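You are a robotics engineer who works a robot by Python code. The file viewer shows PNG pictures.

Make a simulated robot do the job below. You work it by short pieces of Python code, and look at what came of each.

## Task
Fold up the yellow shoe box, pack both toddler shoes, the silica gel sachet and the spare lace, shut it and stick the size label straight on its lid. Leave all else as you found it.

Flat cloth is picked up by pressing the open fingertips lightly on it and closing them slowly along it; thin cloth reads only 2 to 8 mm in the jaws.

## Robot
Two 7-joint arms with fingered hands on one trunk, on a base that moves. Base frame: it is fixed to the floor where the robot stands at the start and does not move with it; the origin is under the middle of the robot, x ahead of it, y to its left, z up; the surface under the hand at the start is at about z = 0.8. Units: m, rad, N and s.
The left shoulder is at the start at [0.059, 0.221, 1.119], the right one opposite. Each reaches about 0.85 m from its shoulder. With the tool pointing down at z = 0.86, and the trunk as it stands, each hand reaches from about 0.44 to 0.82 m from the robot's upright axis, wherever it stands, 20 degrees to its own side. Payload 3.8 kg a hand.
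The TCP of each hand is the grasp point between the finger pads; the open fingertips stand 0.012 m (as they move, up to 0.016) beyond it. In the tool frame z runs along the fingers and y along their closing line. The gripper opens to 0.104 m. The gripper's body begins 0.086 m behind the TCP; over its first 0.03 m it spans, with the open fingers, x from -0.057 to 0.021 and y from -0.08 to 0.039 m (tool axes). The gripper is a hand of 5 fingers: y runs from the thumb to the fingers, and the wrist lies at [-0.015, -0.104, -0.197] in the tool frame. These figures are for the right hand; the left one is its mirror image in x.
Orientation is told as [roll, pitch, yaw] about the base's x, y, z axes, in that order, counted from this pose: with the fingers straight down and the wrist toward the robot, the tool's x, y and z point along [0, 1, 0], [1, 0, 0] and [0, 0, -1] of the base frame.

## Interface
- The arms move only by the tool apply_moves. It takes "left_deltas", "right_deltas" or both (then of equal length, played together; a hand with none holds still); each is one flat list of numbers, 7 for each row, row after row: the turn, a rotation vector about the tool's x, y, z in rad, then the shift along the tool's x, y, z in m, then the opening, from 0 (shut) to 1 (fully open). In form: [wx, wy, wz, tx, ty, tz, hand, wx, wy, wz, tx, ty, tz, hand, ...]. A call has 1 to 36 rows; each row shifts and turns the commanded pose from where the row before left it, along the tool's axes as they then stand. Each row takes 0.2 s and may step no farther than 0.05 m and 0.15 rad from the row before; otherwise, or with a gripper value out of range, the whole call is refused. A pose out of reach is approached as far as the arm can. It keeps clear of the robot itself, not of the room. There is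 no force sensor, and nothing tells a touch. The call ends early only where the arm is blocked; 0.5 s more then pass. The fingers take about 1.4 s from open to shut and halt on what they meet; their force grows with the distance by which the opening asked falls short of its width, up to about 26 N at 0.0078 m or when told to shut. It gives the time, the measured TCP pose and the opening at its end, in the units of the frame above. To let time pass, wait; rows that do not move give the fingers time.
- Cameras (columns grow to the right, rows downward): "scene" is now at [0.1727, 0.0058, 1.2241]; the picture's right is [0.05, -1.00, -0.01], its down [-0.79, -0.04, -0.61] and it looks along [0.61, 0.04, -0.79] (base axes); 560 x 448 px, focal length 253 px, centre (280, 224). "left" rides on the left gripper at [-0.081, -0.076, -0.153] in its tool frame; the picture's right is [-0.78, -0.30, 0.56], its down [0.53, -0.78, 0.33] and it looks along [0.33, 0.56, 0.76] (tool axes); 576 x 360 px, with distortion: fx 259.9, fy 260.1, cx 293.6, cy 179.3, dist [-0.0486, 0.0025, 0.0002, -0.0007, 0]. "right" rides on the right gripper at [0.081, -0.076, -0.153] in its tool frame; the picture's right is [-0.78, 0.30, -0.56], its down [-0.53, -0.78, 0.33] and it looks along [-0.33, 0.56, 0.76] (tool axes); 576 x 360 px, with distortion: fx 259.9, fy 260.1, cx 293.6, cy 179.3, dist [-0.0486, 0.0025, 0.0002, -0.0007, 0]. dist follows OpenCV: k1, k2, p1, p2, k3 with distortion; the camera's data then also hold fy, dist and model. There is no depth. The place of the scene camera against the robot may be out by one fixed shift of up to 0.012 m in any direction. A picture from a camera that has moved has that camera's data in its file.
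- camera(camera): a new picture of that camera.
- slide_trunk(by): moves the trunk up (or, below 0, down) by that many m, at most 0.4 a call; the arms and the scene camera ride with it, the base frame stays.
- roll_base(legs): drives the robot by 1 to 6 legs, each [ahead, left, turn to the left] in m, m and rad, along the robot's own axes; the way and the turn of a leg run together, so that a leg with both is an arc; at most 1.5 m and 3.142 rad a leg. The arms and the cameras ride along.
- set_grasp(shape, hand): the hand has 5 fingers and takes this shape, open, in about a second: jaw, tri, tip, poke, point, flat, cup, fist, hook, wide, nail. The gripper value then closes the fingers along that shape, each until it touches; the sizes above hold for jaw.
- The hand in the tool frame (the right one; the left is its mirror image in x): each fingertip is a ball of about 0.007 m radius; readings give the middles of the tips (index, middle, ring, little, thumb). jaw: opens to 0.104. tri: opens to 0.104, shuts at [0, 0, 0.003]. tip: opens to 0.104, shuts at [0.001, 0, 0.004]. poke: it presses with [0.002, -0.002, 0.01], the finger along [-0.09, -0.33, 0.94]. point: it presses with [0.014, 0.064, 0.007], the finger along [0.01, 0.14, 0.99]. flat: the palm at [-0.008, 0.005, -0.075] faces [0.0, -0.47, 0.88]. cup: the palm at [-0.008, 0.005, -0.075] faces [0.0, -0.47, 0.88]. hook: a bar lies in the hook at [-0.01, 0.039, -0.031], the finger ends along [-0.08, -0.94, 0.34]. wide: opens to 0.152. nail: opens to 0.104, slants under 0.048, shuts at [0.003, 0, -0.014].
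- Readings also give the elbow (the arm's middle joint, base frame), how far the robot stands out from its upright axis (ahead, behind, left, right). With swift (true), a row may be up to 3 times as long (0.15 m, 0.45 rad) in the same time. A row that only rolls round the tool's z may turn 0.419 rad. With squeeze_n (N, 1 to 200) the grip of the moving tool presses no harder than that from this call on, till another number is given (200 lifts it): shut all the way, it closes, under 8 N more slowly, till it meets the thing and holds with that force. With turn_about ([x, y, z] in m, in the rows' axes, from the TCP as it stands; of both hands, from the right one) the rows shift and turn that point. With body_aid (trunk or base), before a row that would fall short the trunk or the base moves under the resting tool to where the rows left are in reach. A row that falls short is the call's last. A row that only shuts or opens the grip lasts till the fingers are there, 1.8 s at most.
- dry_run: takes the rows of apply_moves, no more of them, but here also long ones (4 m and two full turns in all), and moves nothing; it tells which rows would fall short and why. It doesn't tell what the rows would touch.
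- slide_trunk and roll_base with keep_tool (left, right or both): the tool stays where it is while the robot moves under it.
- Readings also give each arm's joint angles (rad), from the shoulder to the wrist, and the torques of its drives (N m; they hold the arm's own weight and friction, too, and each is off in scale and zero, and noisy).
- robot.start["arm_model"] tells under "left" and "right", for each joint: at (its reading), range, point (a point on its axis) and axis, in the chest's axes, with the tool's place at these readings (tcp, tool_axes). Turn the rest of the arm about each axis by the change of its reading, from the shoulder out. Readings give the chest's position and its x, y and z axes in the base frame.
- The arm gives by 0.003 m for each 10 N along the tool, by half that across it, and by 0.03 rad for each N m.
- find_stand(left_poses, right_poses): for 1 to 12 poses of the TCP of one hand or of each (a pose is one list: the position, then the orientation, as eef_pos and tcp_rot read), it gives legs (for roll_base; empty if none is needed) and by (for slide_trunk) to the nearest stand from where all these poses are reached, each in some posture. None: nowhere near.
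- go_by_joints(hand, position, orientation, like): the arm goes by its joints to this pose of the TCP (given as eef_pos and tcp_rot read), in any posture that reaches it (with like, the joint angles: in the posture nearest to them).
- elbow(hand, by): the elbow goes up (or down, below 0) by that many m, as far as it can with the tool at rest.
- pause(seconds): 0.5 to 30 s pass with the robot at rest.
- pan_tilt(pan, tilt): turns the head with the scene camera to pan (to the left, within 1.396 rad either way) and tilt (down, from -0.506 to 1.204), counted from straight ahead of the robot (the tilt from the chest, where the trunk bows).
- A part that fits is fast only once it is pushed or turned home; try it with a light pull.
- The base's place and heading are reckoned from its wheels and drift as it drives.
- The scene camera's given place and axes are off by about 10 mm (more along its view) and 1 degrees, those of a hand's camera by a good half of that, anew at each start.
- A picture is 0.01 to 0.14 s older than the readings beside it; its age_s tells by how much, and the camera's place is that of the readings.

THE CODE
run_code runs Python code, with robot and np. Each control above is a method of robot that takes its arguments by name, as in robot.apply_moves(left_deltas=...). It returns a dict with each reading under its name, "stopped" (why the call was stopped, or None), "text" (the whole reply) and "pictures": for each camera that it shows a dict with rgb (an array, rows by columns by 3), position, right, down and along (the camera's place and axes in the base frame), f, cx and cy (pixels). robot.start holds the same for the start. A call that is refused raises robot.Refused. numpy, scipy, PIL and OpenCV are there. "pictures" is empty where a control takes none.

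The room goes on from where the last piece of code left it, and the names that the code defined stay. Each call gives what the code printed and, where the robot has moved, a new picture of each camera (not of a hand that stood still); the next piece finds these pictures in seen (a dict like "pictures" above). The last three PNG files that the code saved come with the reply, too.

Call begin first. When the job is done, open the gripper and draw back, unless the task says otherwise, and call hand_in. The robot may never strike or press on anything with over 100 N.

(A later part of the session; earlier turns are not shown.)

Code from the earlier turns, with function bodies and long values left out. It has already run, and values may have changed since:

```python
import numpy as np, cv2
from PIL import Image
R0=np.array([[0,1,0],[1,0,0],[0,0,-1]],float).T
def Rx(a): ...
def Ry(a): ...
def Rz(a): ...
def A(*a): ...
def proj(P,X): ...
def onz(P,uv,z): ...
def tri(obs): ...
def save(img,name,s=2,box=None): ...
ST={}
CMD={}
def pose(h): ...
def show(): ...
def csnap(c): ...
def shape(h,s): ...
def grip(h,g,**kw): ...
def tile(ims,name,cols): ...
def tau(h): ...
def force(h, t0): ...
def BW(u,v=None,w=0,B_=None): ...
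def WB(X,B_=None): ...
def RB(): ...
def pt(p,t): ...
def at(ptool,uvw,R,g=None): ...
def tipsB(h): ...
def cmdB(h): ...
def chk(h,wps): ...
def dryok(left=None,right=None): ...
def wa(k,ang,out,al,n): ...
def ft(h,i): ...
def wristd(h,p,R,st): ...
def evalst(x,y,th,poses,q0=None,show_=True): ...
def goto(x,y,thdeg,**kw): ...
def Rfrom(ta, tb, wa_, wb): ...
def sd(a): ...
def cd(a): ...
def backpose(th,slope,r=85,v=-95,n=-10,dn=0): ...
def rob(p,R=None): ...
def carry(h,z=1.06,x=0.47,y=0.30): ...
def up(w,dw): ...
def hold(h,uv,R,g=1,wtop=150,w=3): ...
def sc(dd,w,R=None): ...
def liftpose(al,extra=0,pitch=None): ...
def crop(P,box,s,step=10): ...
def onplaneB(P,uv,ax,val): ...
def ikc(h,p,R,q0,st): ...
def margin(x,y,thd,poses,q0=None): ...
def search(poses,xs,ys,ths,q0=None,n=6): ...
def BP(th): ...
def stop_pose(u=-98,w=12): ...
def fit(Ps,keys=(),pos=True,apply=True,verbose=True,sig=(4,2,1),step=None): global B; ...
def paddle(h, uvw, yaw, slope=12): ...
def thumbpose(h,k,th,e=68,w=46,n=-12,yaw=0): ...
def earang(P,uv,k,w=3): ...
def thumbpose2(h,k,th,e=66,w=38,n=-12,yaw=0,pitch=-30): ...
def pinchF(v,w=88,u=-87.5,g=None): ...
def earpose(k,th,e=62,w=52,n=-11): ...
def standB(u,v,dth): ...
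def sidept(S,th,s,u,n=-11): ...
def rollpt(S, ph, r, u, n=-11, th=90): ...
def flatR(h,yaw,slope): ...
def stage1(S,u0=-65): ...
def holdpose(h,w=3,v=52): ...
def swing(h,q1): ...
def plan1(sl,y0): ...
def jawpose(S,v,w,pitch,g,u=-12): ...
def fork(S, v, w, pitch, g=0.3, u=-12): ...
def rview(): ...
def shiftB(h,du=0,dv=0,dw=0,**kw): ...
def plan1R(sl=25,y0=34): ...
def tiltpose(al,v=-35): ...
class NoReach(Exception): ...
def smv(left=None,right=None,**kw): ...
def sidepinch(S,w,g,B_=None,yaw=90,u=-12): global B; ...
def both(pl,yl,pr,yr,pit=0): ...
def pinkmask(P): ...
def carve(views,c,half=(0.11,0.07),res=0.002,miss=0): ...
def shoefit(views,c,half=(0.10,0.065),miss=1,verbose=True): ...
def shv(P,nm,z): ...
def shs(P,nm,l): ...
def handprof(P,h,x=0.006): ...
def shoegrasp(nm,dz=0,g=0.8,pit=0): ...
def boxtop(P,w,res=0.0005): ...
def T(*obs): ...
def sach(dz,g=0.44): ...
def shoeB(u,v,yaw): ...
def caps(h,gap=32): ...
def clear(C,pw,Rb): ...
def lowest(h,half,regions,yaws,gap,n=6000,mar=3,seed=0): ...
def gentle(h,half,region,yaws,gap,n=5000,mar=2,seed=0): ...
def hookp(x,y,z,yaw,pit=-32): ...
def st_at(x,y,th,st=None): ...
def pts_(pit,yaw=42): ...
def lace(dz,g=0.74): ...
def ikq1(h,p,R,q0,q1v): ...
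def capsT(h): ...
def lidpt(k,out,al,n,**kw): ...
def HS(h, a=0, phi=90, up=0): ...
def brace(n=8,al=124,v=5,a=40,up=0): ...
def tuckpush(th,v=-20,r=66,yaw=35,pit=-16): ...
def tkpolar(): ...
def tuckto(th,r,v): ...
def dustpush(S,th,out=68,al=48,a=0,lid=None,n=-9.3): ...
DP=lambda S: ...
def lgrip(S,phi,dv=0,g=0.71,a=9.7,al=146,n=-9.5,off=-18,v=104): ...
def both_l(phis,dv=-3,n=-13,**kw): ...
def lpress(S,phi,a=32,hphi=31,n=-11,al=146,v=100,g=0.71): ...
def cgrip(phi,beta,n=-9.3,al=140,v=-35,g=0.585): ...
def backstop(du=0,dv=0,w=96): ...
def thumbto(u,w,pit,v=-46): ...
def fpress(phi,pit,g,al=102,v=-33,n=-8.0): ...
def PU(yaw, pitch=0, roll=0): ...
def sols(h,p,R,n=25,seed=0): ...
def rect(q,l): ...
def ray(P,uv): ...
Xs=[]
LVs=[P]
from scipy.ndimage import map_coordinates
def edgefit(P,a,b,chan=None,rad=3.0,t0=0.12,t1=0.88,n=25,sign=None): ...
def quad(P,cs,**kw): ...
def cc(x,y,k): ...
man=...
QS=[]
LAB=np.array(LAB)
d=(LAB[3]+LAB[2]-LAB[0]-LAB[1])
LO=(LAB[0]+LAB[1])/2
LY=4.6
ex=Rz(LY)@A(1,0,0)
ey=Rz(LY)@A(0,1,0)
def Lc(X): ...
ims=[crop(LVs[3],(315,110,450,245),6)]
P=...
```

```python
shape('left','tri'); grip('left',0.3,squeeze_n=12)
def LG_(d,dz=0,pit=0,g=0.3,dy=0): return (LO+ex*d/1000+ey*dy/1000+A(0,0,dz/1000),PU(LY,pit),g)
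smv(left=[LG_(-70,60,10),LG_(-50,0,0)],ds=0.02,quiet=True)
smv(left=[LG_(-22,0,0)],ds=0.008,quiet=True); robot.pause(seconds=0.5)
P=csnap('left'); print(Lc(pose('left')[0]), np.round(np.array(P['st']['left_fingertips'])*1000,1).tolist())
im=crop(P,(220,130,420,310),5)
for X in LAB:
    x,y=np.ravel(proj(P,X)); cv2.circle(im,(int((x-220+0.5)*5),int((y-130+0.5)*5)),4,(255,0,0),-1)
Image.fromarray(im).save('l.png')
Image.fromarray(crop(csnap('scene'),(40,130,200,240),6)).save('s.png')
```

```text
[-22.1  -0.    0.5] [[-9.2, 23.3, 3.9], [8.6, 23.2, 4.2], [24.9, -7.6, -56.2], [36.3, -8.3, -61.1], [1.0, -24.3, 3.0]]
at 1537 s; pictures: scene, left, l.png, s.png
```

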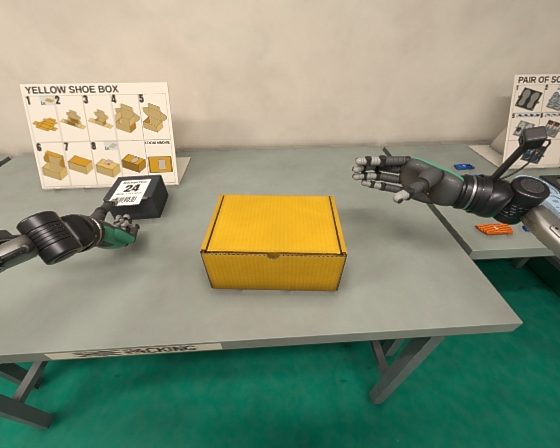

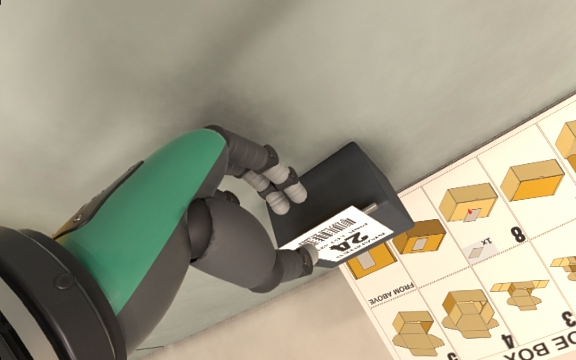

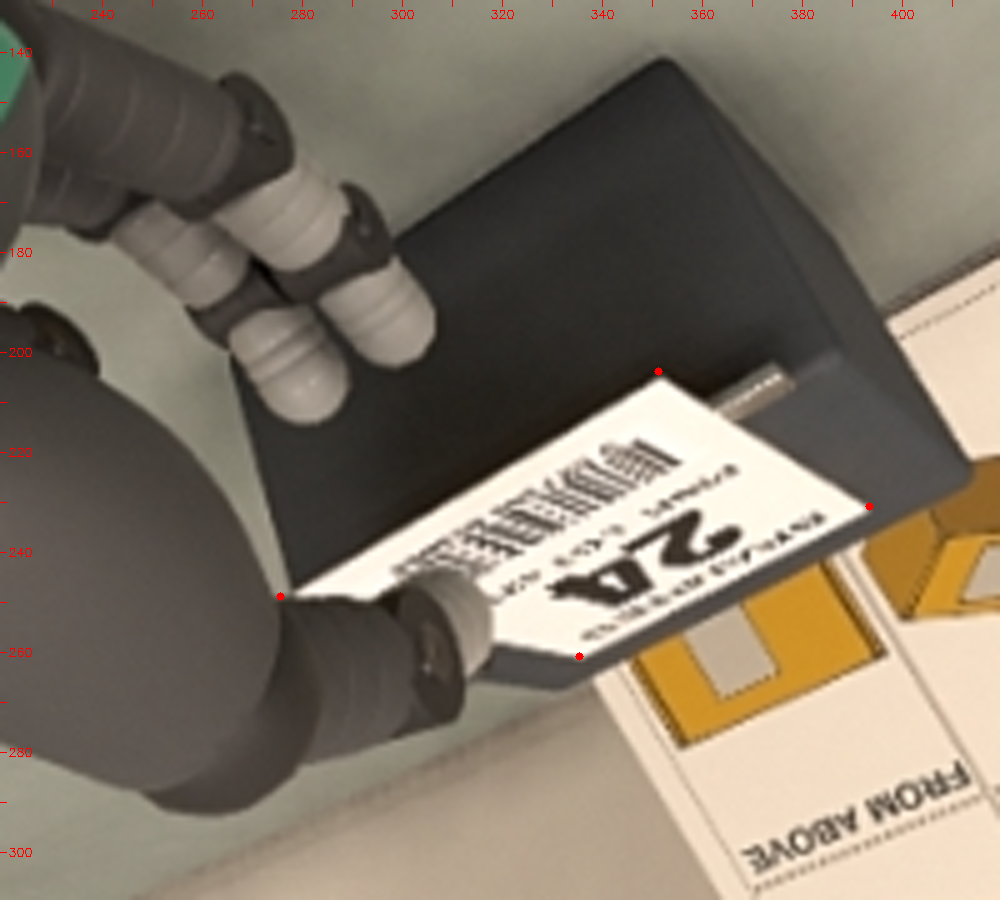

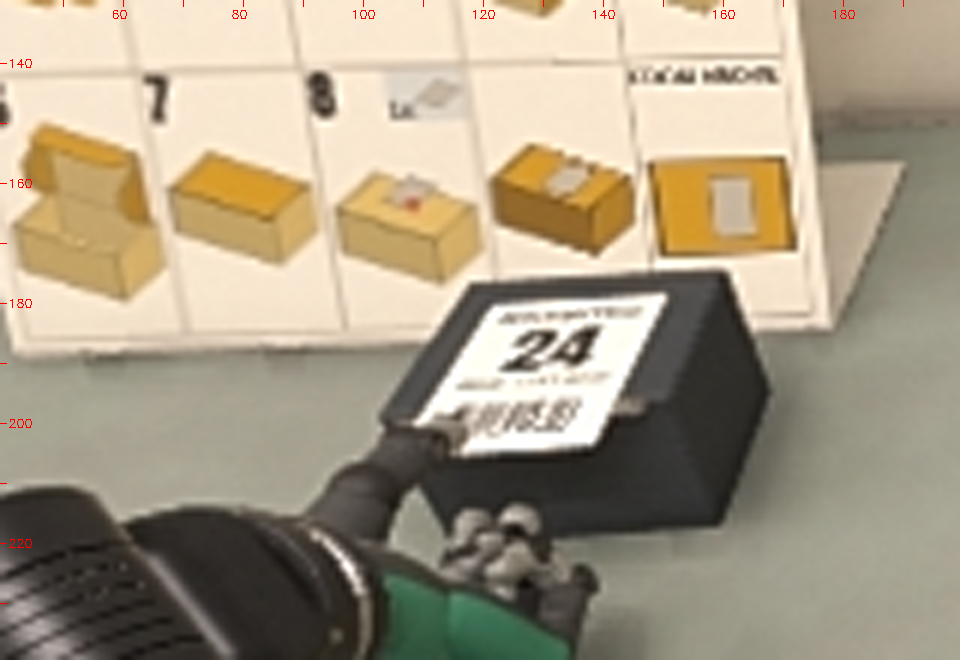

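```python
smv(left=[LG_(-10,-1,0,0.2),LG_(9,-1,0,0.2)],ds=0.005,quiet=True); robot.pause(seconds=0.5)
P=csnap('left'); print(Lc(pose('left')[0]), np.round(np.array(P['st']['left_fingertips'])*1000,1).tolist())
im=crop(P,(220,130,420,310),5)
for X in LAB:
    x,y=np.ravel(proj(P,X)); cv2.circle(im,(int((x-220+0.5)*5),int((y-130+0.5)*5)),4,(255,0,0),-1)
Image.fromarray(im).save('l.png')
Image.fromarray(crop(csnap('scene'),(40,130,200,240),6)).save('s.png')
```

```text
[ 8.  -0.1 -1.7] [[-9.3, 17.9, 4.5], [9.2, 16.6, 3.9], [24.9, -7.6, -56.2], [37.2, -7.6, -61.6], [0.0, -18.0, 2.9]]
at 1542 s; pictures: scene, left, l.png, s.png
```

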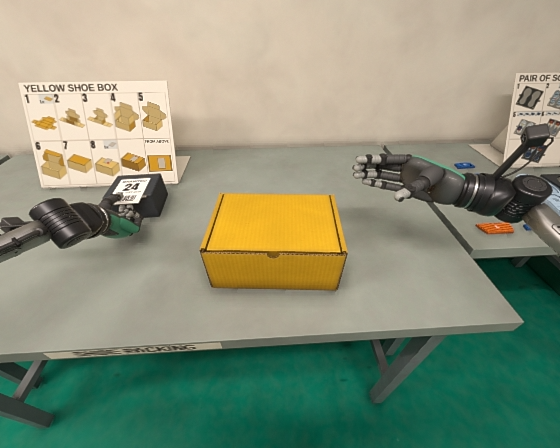

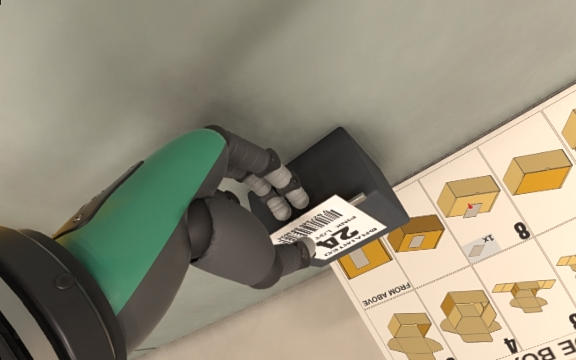

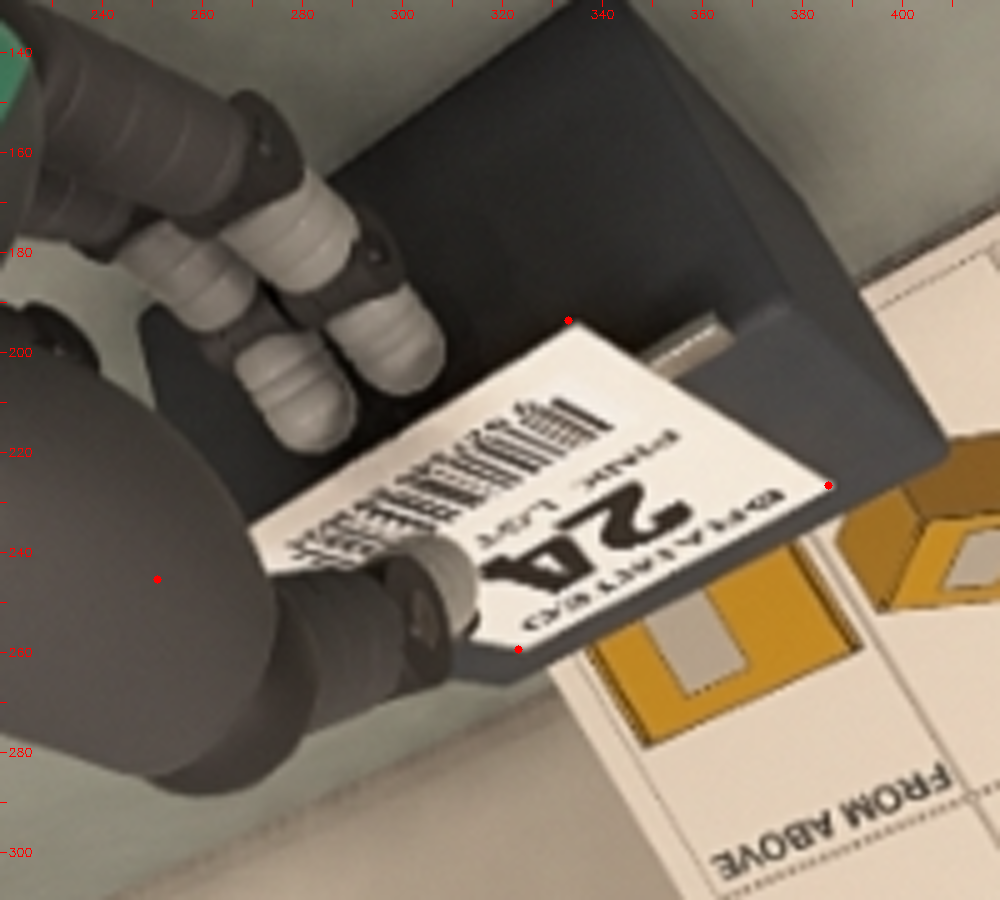

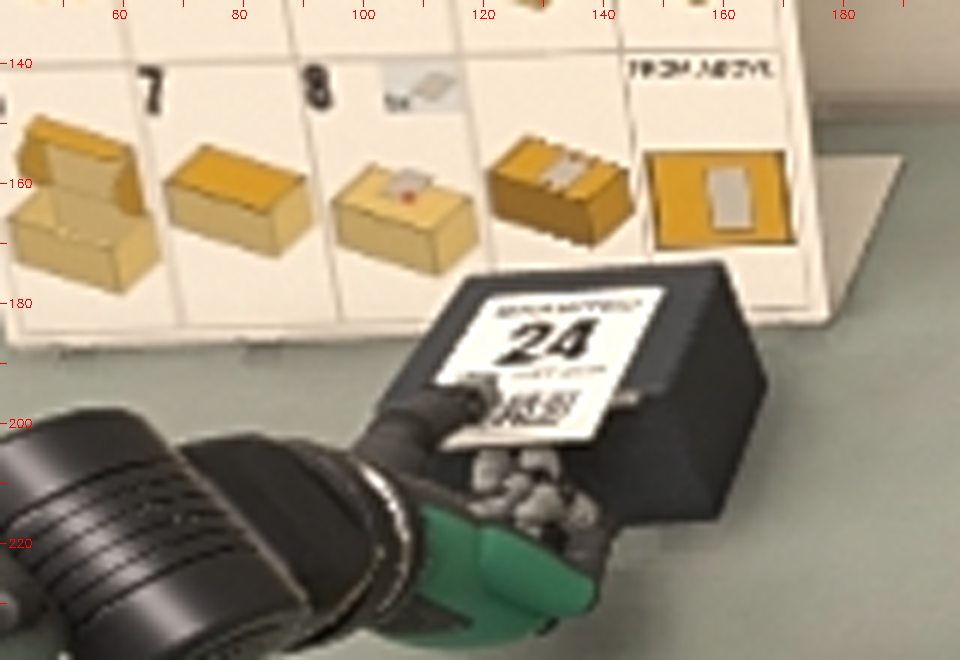

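```python
smv(left=[LG_(10,0,0,0.2)],ds=0.005,quiet=True)
t0=tau('left')
grip('left',0.0,squeeze_n=10); robot.pause(seconds=0.5)
def lview(name='l.png',box=(220,130,420,310),s=5,pts=None):
    P=csnap('left'); print(Lc(pose('left')[0]), P['st']['left_finger_gap'], np.round(np.array(P['st']['left_fingertips'])*1000,1)[[0,1,4]].tolist())
    im=crop(P,box,s)
    for X in (LAB if pts is None else pts):
        x,y=np.ravel(proj(P,X)); cv2.circle(im,(int((x-box[0]+0.5)*s),int((y-box[1]+0.5)*s)),4,(255,0,0),-1)
    if name: Image.fromarray(im).save(name)
    return P,im
P,_=lview(); print(force('left',t0))
Image.fromarray(crop(csnap('scene'),(40,130,200,240),6)).save('s.png')
```

```text
[11.  -0.4 -0.7] 0.0001 [[-9.0, 3.9, 4.3], [8.8, 4.6, 4.3], [-0.2, -7.9, 3.5]]
[-2.28769998  0.02589604  0.45678355]
at 1547 s; pictures: scene, left, l.png, s.png
```

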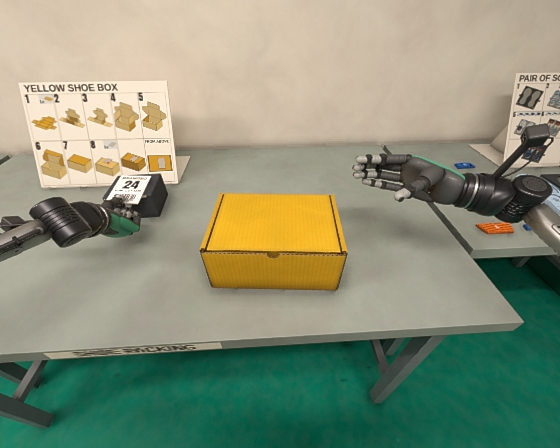

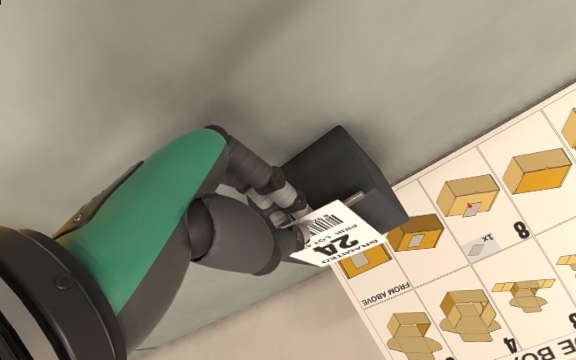

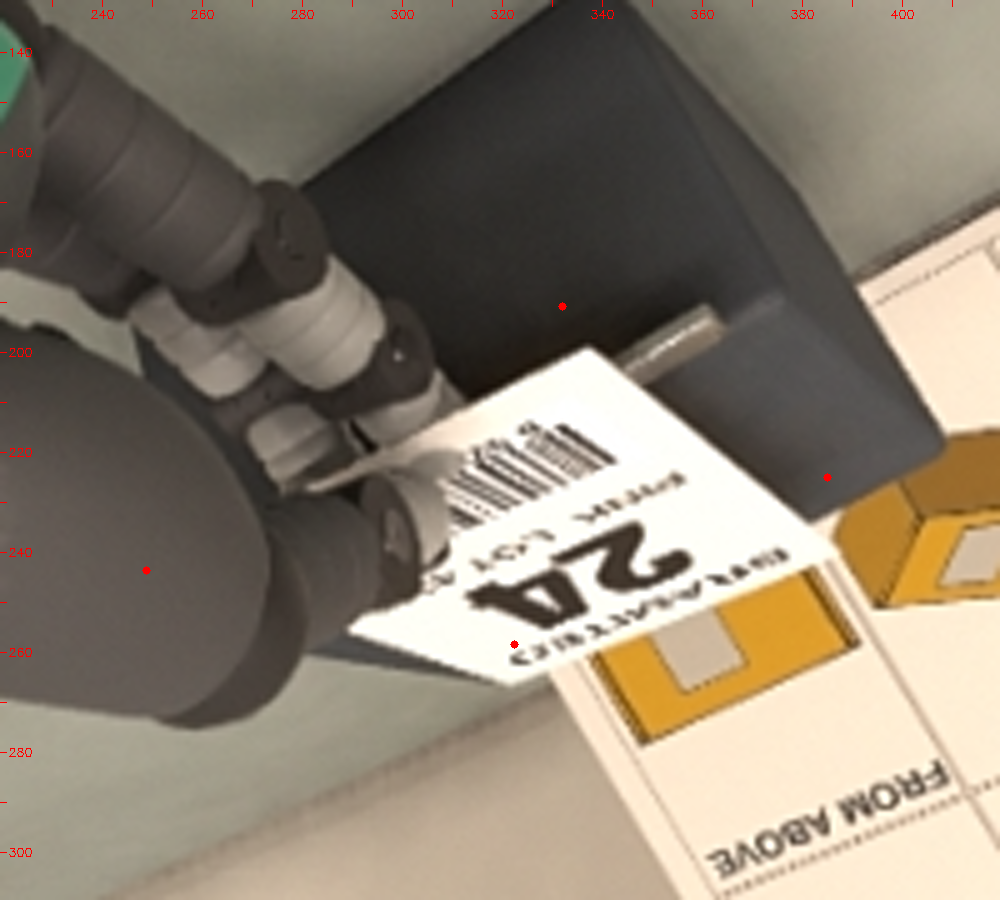

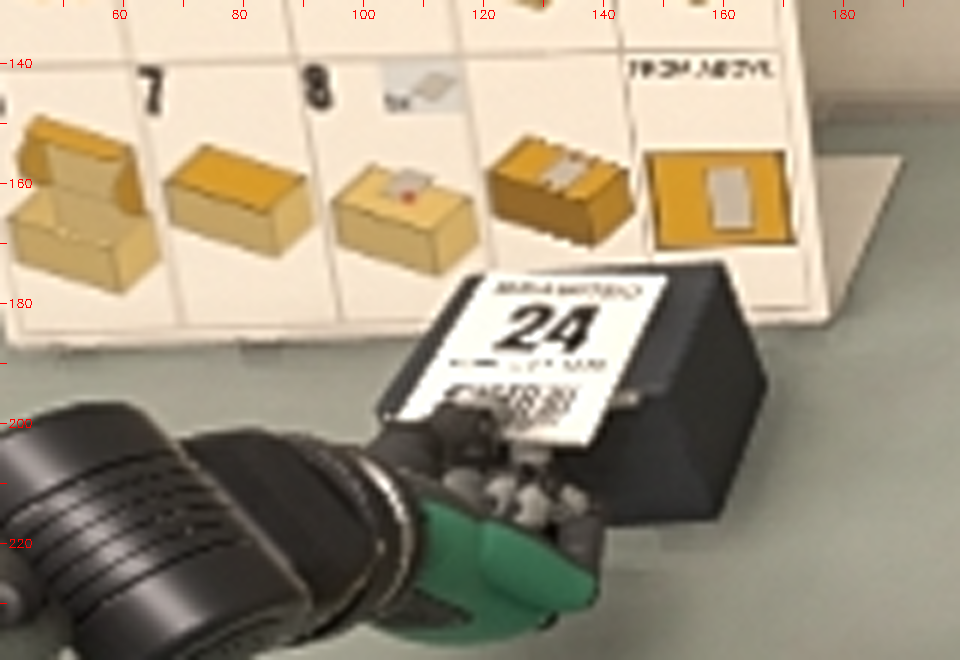

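```python
smv(left=[LG_(6,8,0,0),LG_(0,25,0,0)],ds=0.003,quiet=True); robot.pause(seconds=0.5)
Pa,ia=lview(None,pts=[])
smv(left=[LG_(-40,80,0,0)],ds=0.008,quiet=True); robot.pause(seconds=0.5)
Pb,ib=lview(None,pts=[])
tile([ia,ib],'l.png',2)
Image.fromarray(crop(csnap('scene'),(20,110,200,240),6)).save('s.png')
```

```text
[-1.1 -0.8 24.7] 0.0001 [[-8.7, 2.7, 3.0], [8.9, 4.9, 3.1], [0.1, -7.2, 2.6]]
[-39.3   0.4  79.9] 0.0001 [[-8.7, 2.7, 3.0], [8.9, 4.9, 3.1], [0.1, -7.2, 2.6]]
at 1555 s; pictures: scene, left, l.png, s.png
```

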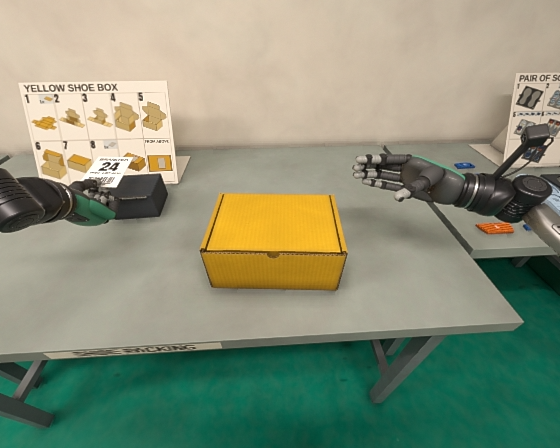

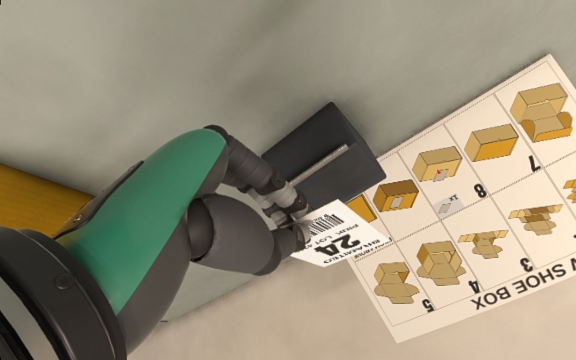

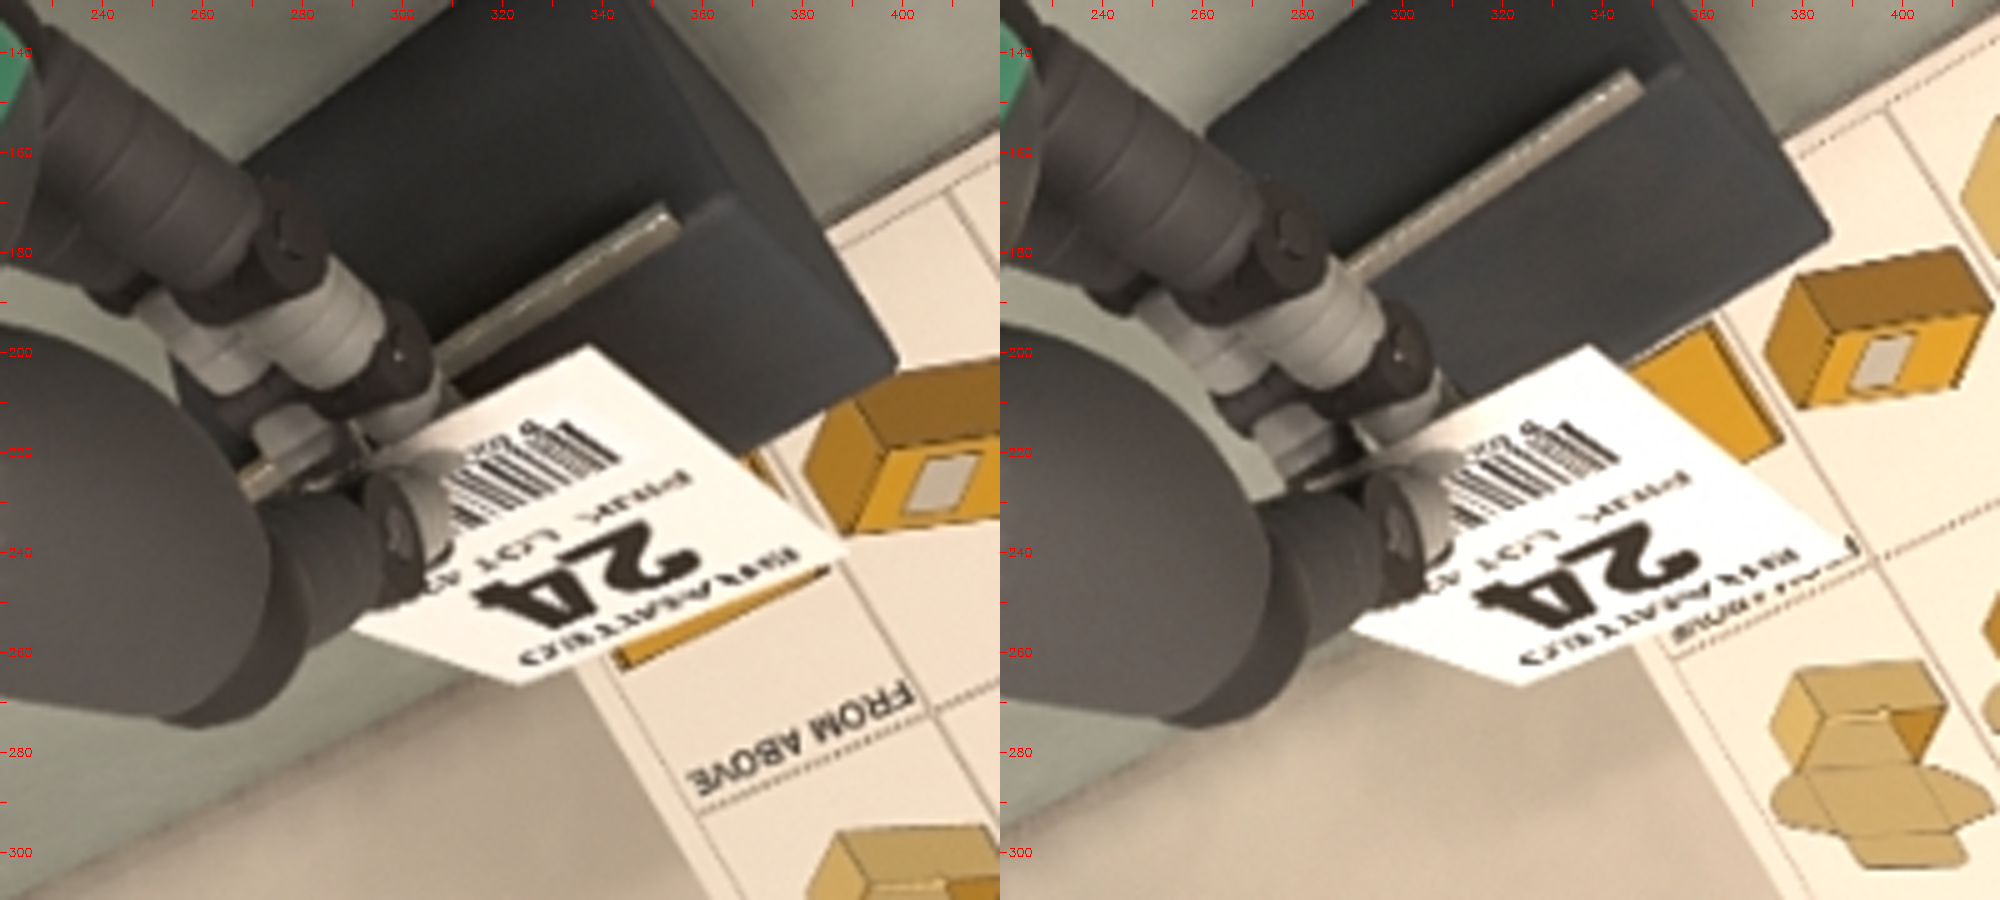

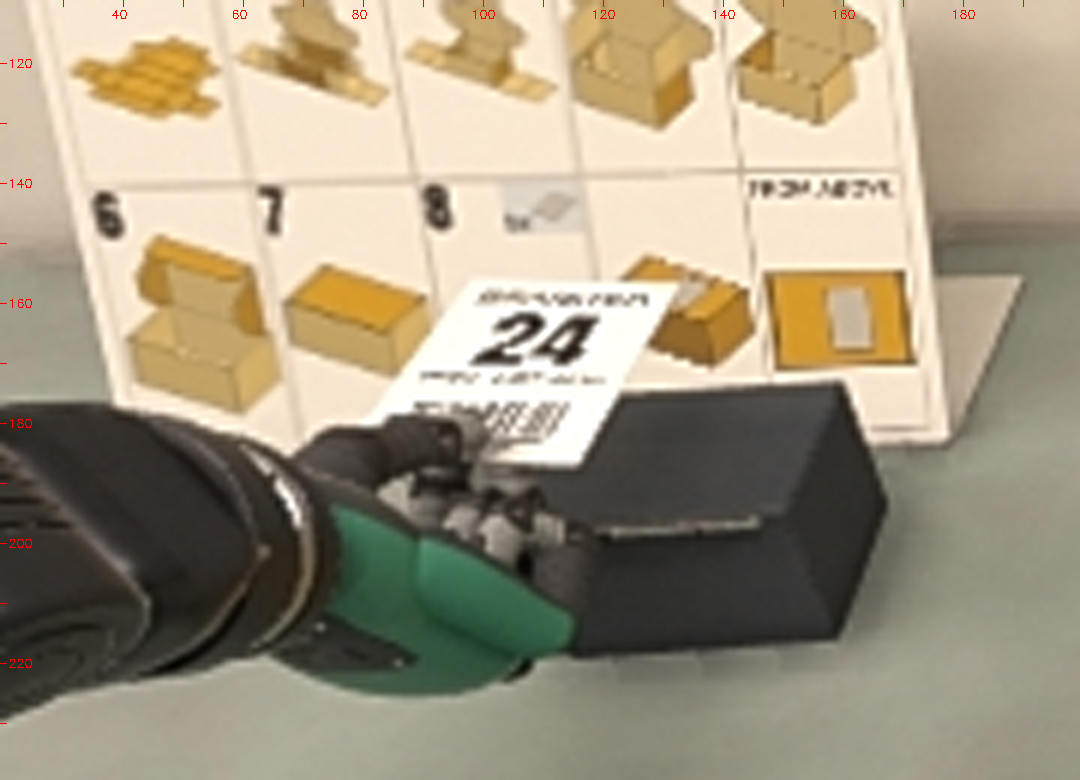

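```python
from scipy.optimize import least_squares
from scipy.spatial.transform import Rotation as Rot
LW,LL=0.0762,0.114
LCN=np.array([[0,-LW/2,0],[0,LW/2,0],[LL,LW/2,0],[LL,-LW/2,0]])  # FR FL BL BR in label frame (x along, y left, z up)
def toolof(P):
    st=P['st']; p=np.array(st['left_eef_pos']); r=st['left_tcp_rot']
    return p,Rz(np.degrees(r[2]))@Ry(np.degrees(r[1]))@Rx(np.degrees(r[0]))@R0
pp,RR=toolof(Pb); print(np.abs(RR-pose('left')[1]).max())
LT=[A(0,0,-0.011),PU(0).T.copy()]   # label origin and axes in the tool frame
def labW(p,R,LT_=None):
    o,M=LT if LT_ is None else LT_
    return p+(R@(o[:,None]+M@LCN.T)).T
def c5(x,y): return (220+x/5-0.5,130+y/5-0.5)
def fitLT(P,cons,LT0):
    p,R=toolof(P)
    def res(x):
        L=[LT0[0]+x[:3]/1000,LT0[1]@Rot.from_rotvec(np.radians(x[3:])).as_matrix()]
        W=labW(p,R,L); r=[]
        for i,pts in cons:
            N=np.cross(W[i]-P['position'],W[(i+1)%4]-P['position']); N/=np.linalg.norm(N)
            r+=list(ray(P,pts)@N*P['f']/np.sqrt(len(pts))*2)
        # the label passes through the pinch
        r.append(((A(0,-0.0015,0.003)-L[0])@L[1][:,2])*1000/1.0)
        return np.array(r)
    s=least_squares(res,np.zeros(6)); x=s.x
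    L=[LT0[0]+x[:3]/1000,LT0[1]@Rot.from_rotvec(np.radians(x[3:])).as_matrix()]
    C=np.linalg.inv(s.jac.T@s.jac)
    print('o',np.round(L[0]*1000,1),'rpy',np.round(Rot.from_matrix(PU(0)@L[1]).as_euler('xyz',degrees=True),1),'rms',round(float(np.sqrt(np.mean(s.fun**2))),2),'sd',np.sqrt(np.diag(C)).round(1)*0.5)
    return L
cons=[]
for i,(a,b) in enumerate([((440,421),(588,346)),((588,346),(848,550)),((848,550),(519,686)),((519,686),(352,630))]):
    N,pts=edgefit(Pa,c5(*a),c5(*b),rad=1.5); cons.append((i,pts)); print(i,len(pts))
LT=fitLT(Pa,cons,LT)
_,im=lview(None,pts=labW(*pose('left')[:2]))
Ps_=csnap('scene'); im2=crop(Ps_,(40,130,173,250),7.5)
for X in labW(*pose('left')[:2]):
    x,y=np.ravel(proj(Ps_,X)); cv2.circle(im2,(int((x-40+0.5)*7.5),int((y-130+0.5)*7.5)),4,(255,0,0),-1)
Image.fromarray(im).save('l.png'); Image.fromarray(im2).save('s.png')
```

```text
2.220446049250313e-16
0 25
1 21
2 23
3 25
o [-3.6 -0.7 -8.5] rpy [ 4.8 -5.  -1.6] rms 0.03 sd [0.6  0.45 1.2  0.5  0.2  0.5 ]
[-39.3   0.4  79.9] 0.0001 [[-8.7, 2.7, 3.0], [8.9, 4.9, 3.1], [0.1, -7.2, 2.6]]
at 1557 s; pictures: l.png, s.png
```

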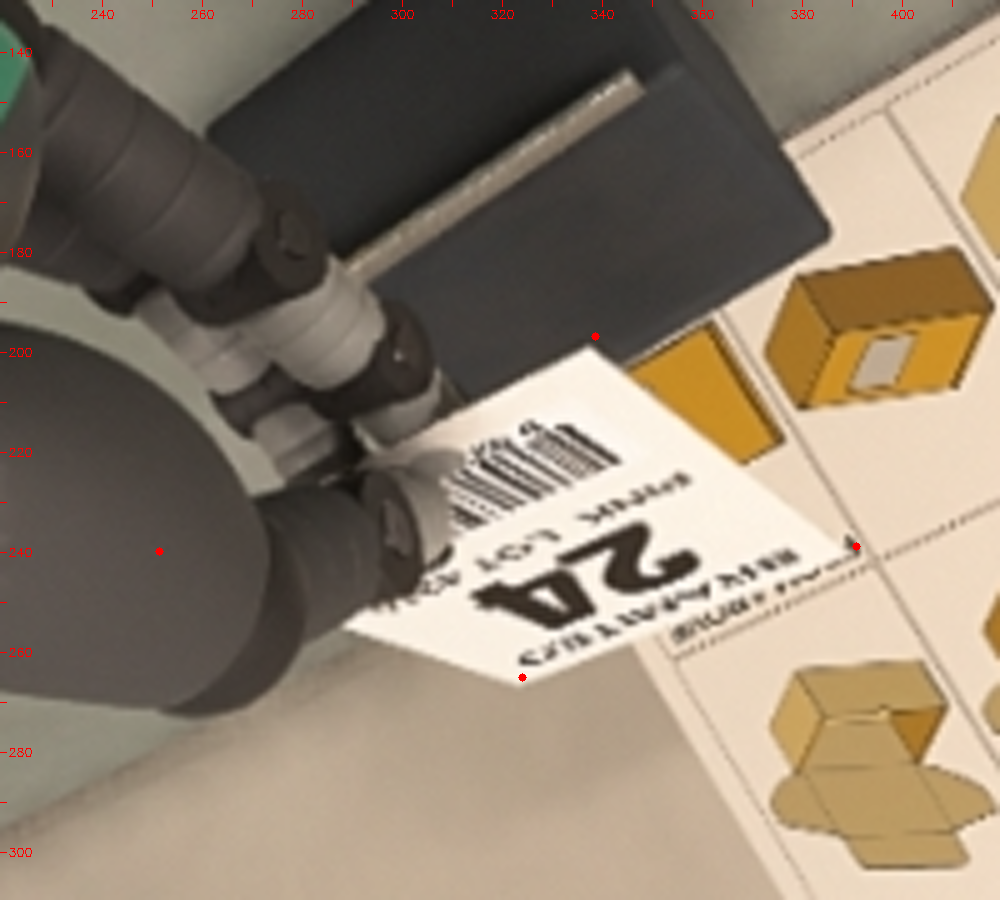

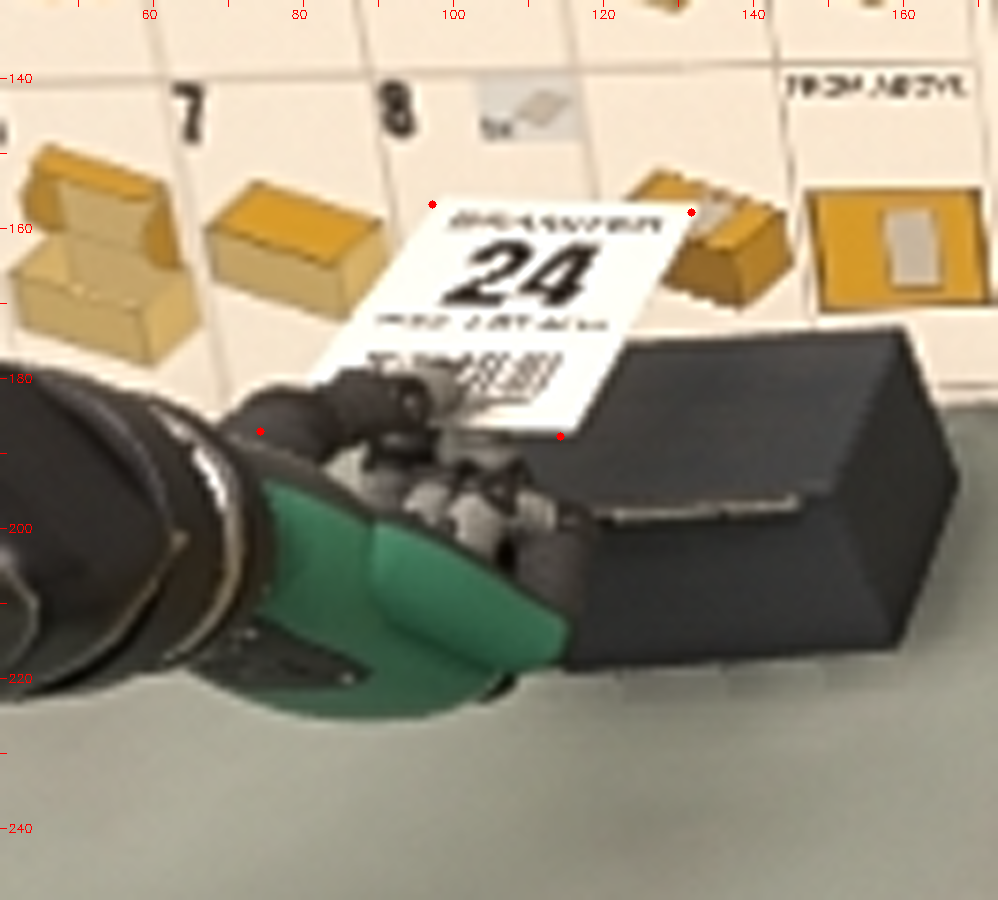

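```python
# constant tool->camera transform from the pictures so far
Ts=[]
for Q_ in LVs+[Pa,Pb,P]:
    p,R=toolof(Q_); C=np.c_[Q_['right'],Q_['down'],Q_['along']]
    Ts.append((R.T@(Q_['position']-p),R.T@C))
print(np.round([t[0]*1000 for t in Ts],1).tolist()); print(np.round([np.degrees(Rot.from_matrix(Ts[0][1].T@t[1]).as_rotvec()) for t in Ts],2).tolist())
def labpose(th,h,du=0,dv=0,dyaw=0,g=0,roll=0):
    Rl=RB()@Rz(dyaw)@Ry(th)@Rx(roll)
    far=BW(55+du,-20+dv,WL+h)
    o=far-Rl@A(LL,0,0)
    R=Rl@LT[1].T
    return (o-R@LT[0],R,g)
WL=115
p,R,g=labpose(16,60); print(p,WB(p)); print(ikc('left',p,R,np.array(ST['left_joint angles']),ST))
pl,Rl=CMD['left'][0],CMD['left'][1]
smv(left=[(A(0.54,0.20,1.03),PU(LY,10),0),labpose(16,70,dv=60),labpose(16,60)],ds=0.015,da=0.05,quiet=True)
robot.pause(seconds=0.5); show()
P=csnap('left'); save(P['rgb'],'l.png',2)
```

```text
[[-83.7, -79.8, -155.0], [-84.8, -80.1, -155.0], [-82.4, -80.3, -155.5], [-83.7, -79.5, -155.5], [-84.8, -78.6, -153.9], [-84.3, -79.5, -154.8], [-82.7, -81.0, -154.8]]
[[-0.0, 0.0, 0.0], [-0.01, -0.31, 0.12], [-0.01, -0.1, 0.08], [-0.09, -0.29, 0.2], [-0.01, 0.03, 0.33], [-0.16, -0.07, 0.19], [-0.03, -0.13, 0.11]]
[ 0.4582822  -0.14836145  1.00772479] [-46.72445436 -23.4660122  202.92479146]
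(array([ 1.79655082,  0.35067388, -1.44406993,  1.92111015,  1.10724832,
       -1.61613163, -1.5886674 ]), 1.0835736984698256e-05, 0.39099836647122554)
left [ 0.459  -0.1496  1.0049] [  11.1   68.5 -169.5] gap 0.0001 tri q [ 1.57  0.3  -1.24  1.92  0.93 -1.78 -1.7 ] elb [0.28 0.16 1.08]
right [ 0.4933 -0.2999  1.017 ] [90.5  1.8 14.6] gap 0.0973 jaw q [ 0.69  0.9  -0.39  1.53  2.42 -0.98  0.25] elb [ 0.12 -0.56  0.96]
t 1566.4 stopped None base [-0.0578, -0.1226, -0.004] trunk [-0.198, 0.258]
at 1567 s; pictures: scene, left, l.png
```

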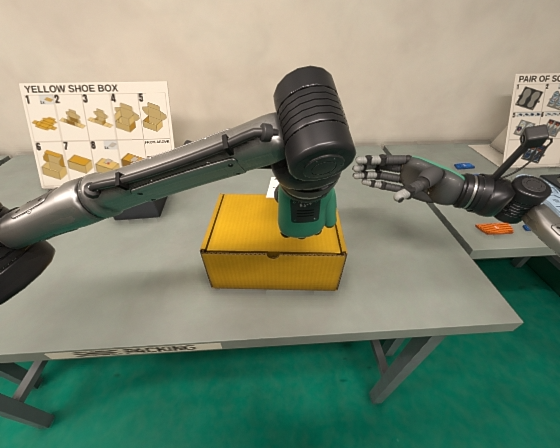

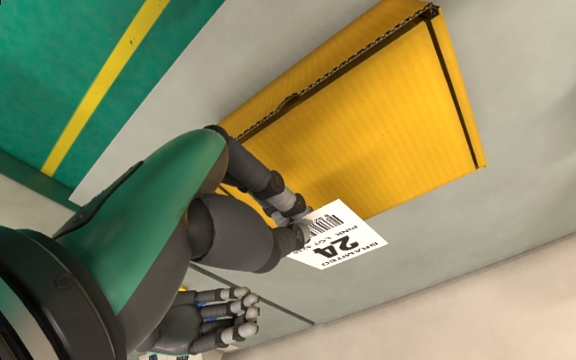

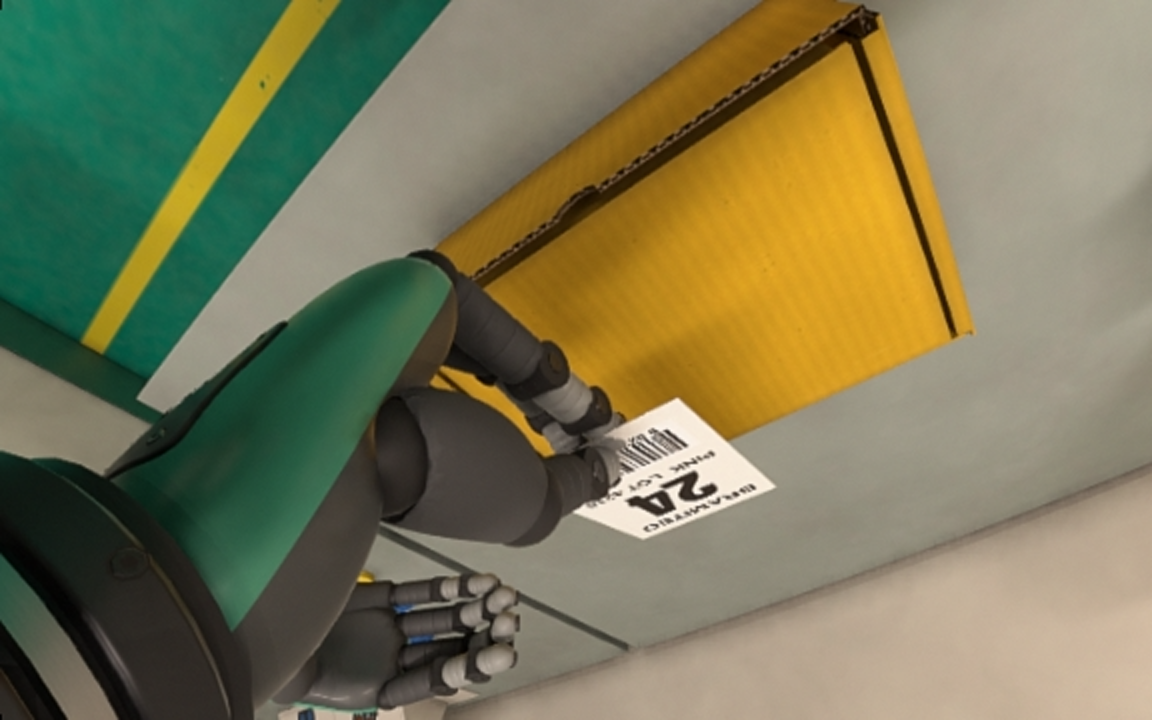

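```python
def meas_label(P,LT0,rad=2.0):
    p,R=toolof(P); W=labW(p,R,LT0); uv=np.array([np.ravel(proj(P,X)) for X in W])
    segs=[(uv[0]+(uv[1]-uv[0])*0.68,uv[1]),(uv[1],uv[2]),(uv[2],uv[3]),(uv[3],uv[3]+(uv[0]-uv[3])*0.42)]
    cons=[(i,edgefit(P,a,b,rad=rad)[1]) for i,(a,b) in enumerate(segs)]
    return fitLT(P,cons,LT0)
LT1=meas_label(P,LT,3.5); LT1=meas_label(P,LT1,1.5)
PH=[P]
smv(left=[labpose(16,35,dv=25,du=-15)],ds=0.008,da=0.05,quiet=True); robot.pause(seconds=0.5); PH.append(csnap('left'))
smv(left=[labpose(16,90,dv=40,du=10)],ds=0.01,da=0.05,quiet=True); robot.pause(seconds=0.5); PH.append(csnap('left'))
for Q_ in PH[1:]: LT1=meas_label(Q_,LT1,2.5)
tile([crop(Q_,(200,0,576,290),2) for Q_ in PH],'l.png',2)
```

```text
o [-4.1 -1.  -8.9] rpy [ 8.  -4.  -4.6] rms 0.57 sd [0.6 0.5 1.3 0.6 0.2 0.5]
o [-3.7 -1.3 -7.6] rpy [ 7.7 -3.6 -4.4] rms 0.17 sd [0.6  0.5  1.25 0.5  0.2  0.45]
o [-4.3 -1.4 -8.3] rpy [ 4.6 -3.6 -4.7] rms 0.25 sd [0.6  0.45 1.25 0.55 0.2  0.45]
o [-2.9 -1.1 -7.4] rpy [ 2.3 -3.5 -4.7] rms 0.27 sd [0.6  0.45 1.2  0.55 0.2  0.45]
at 1573 s; pictures: scene, left, l.png
```

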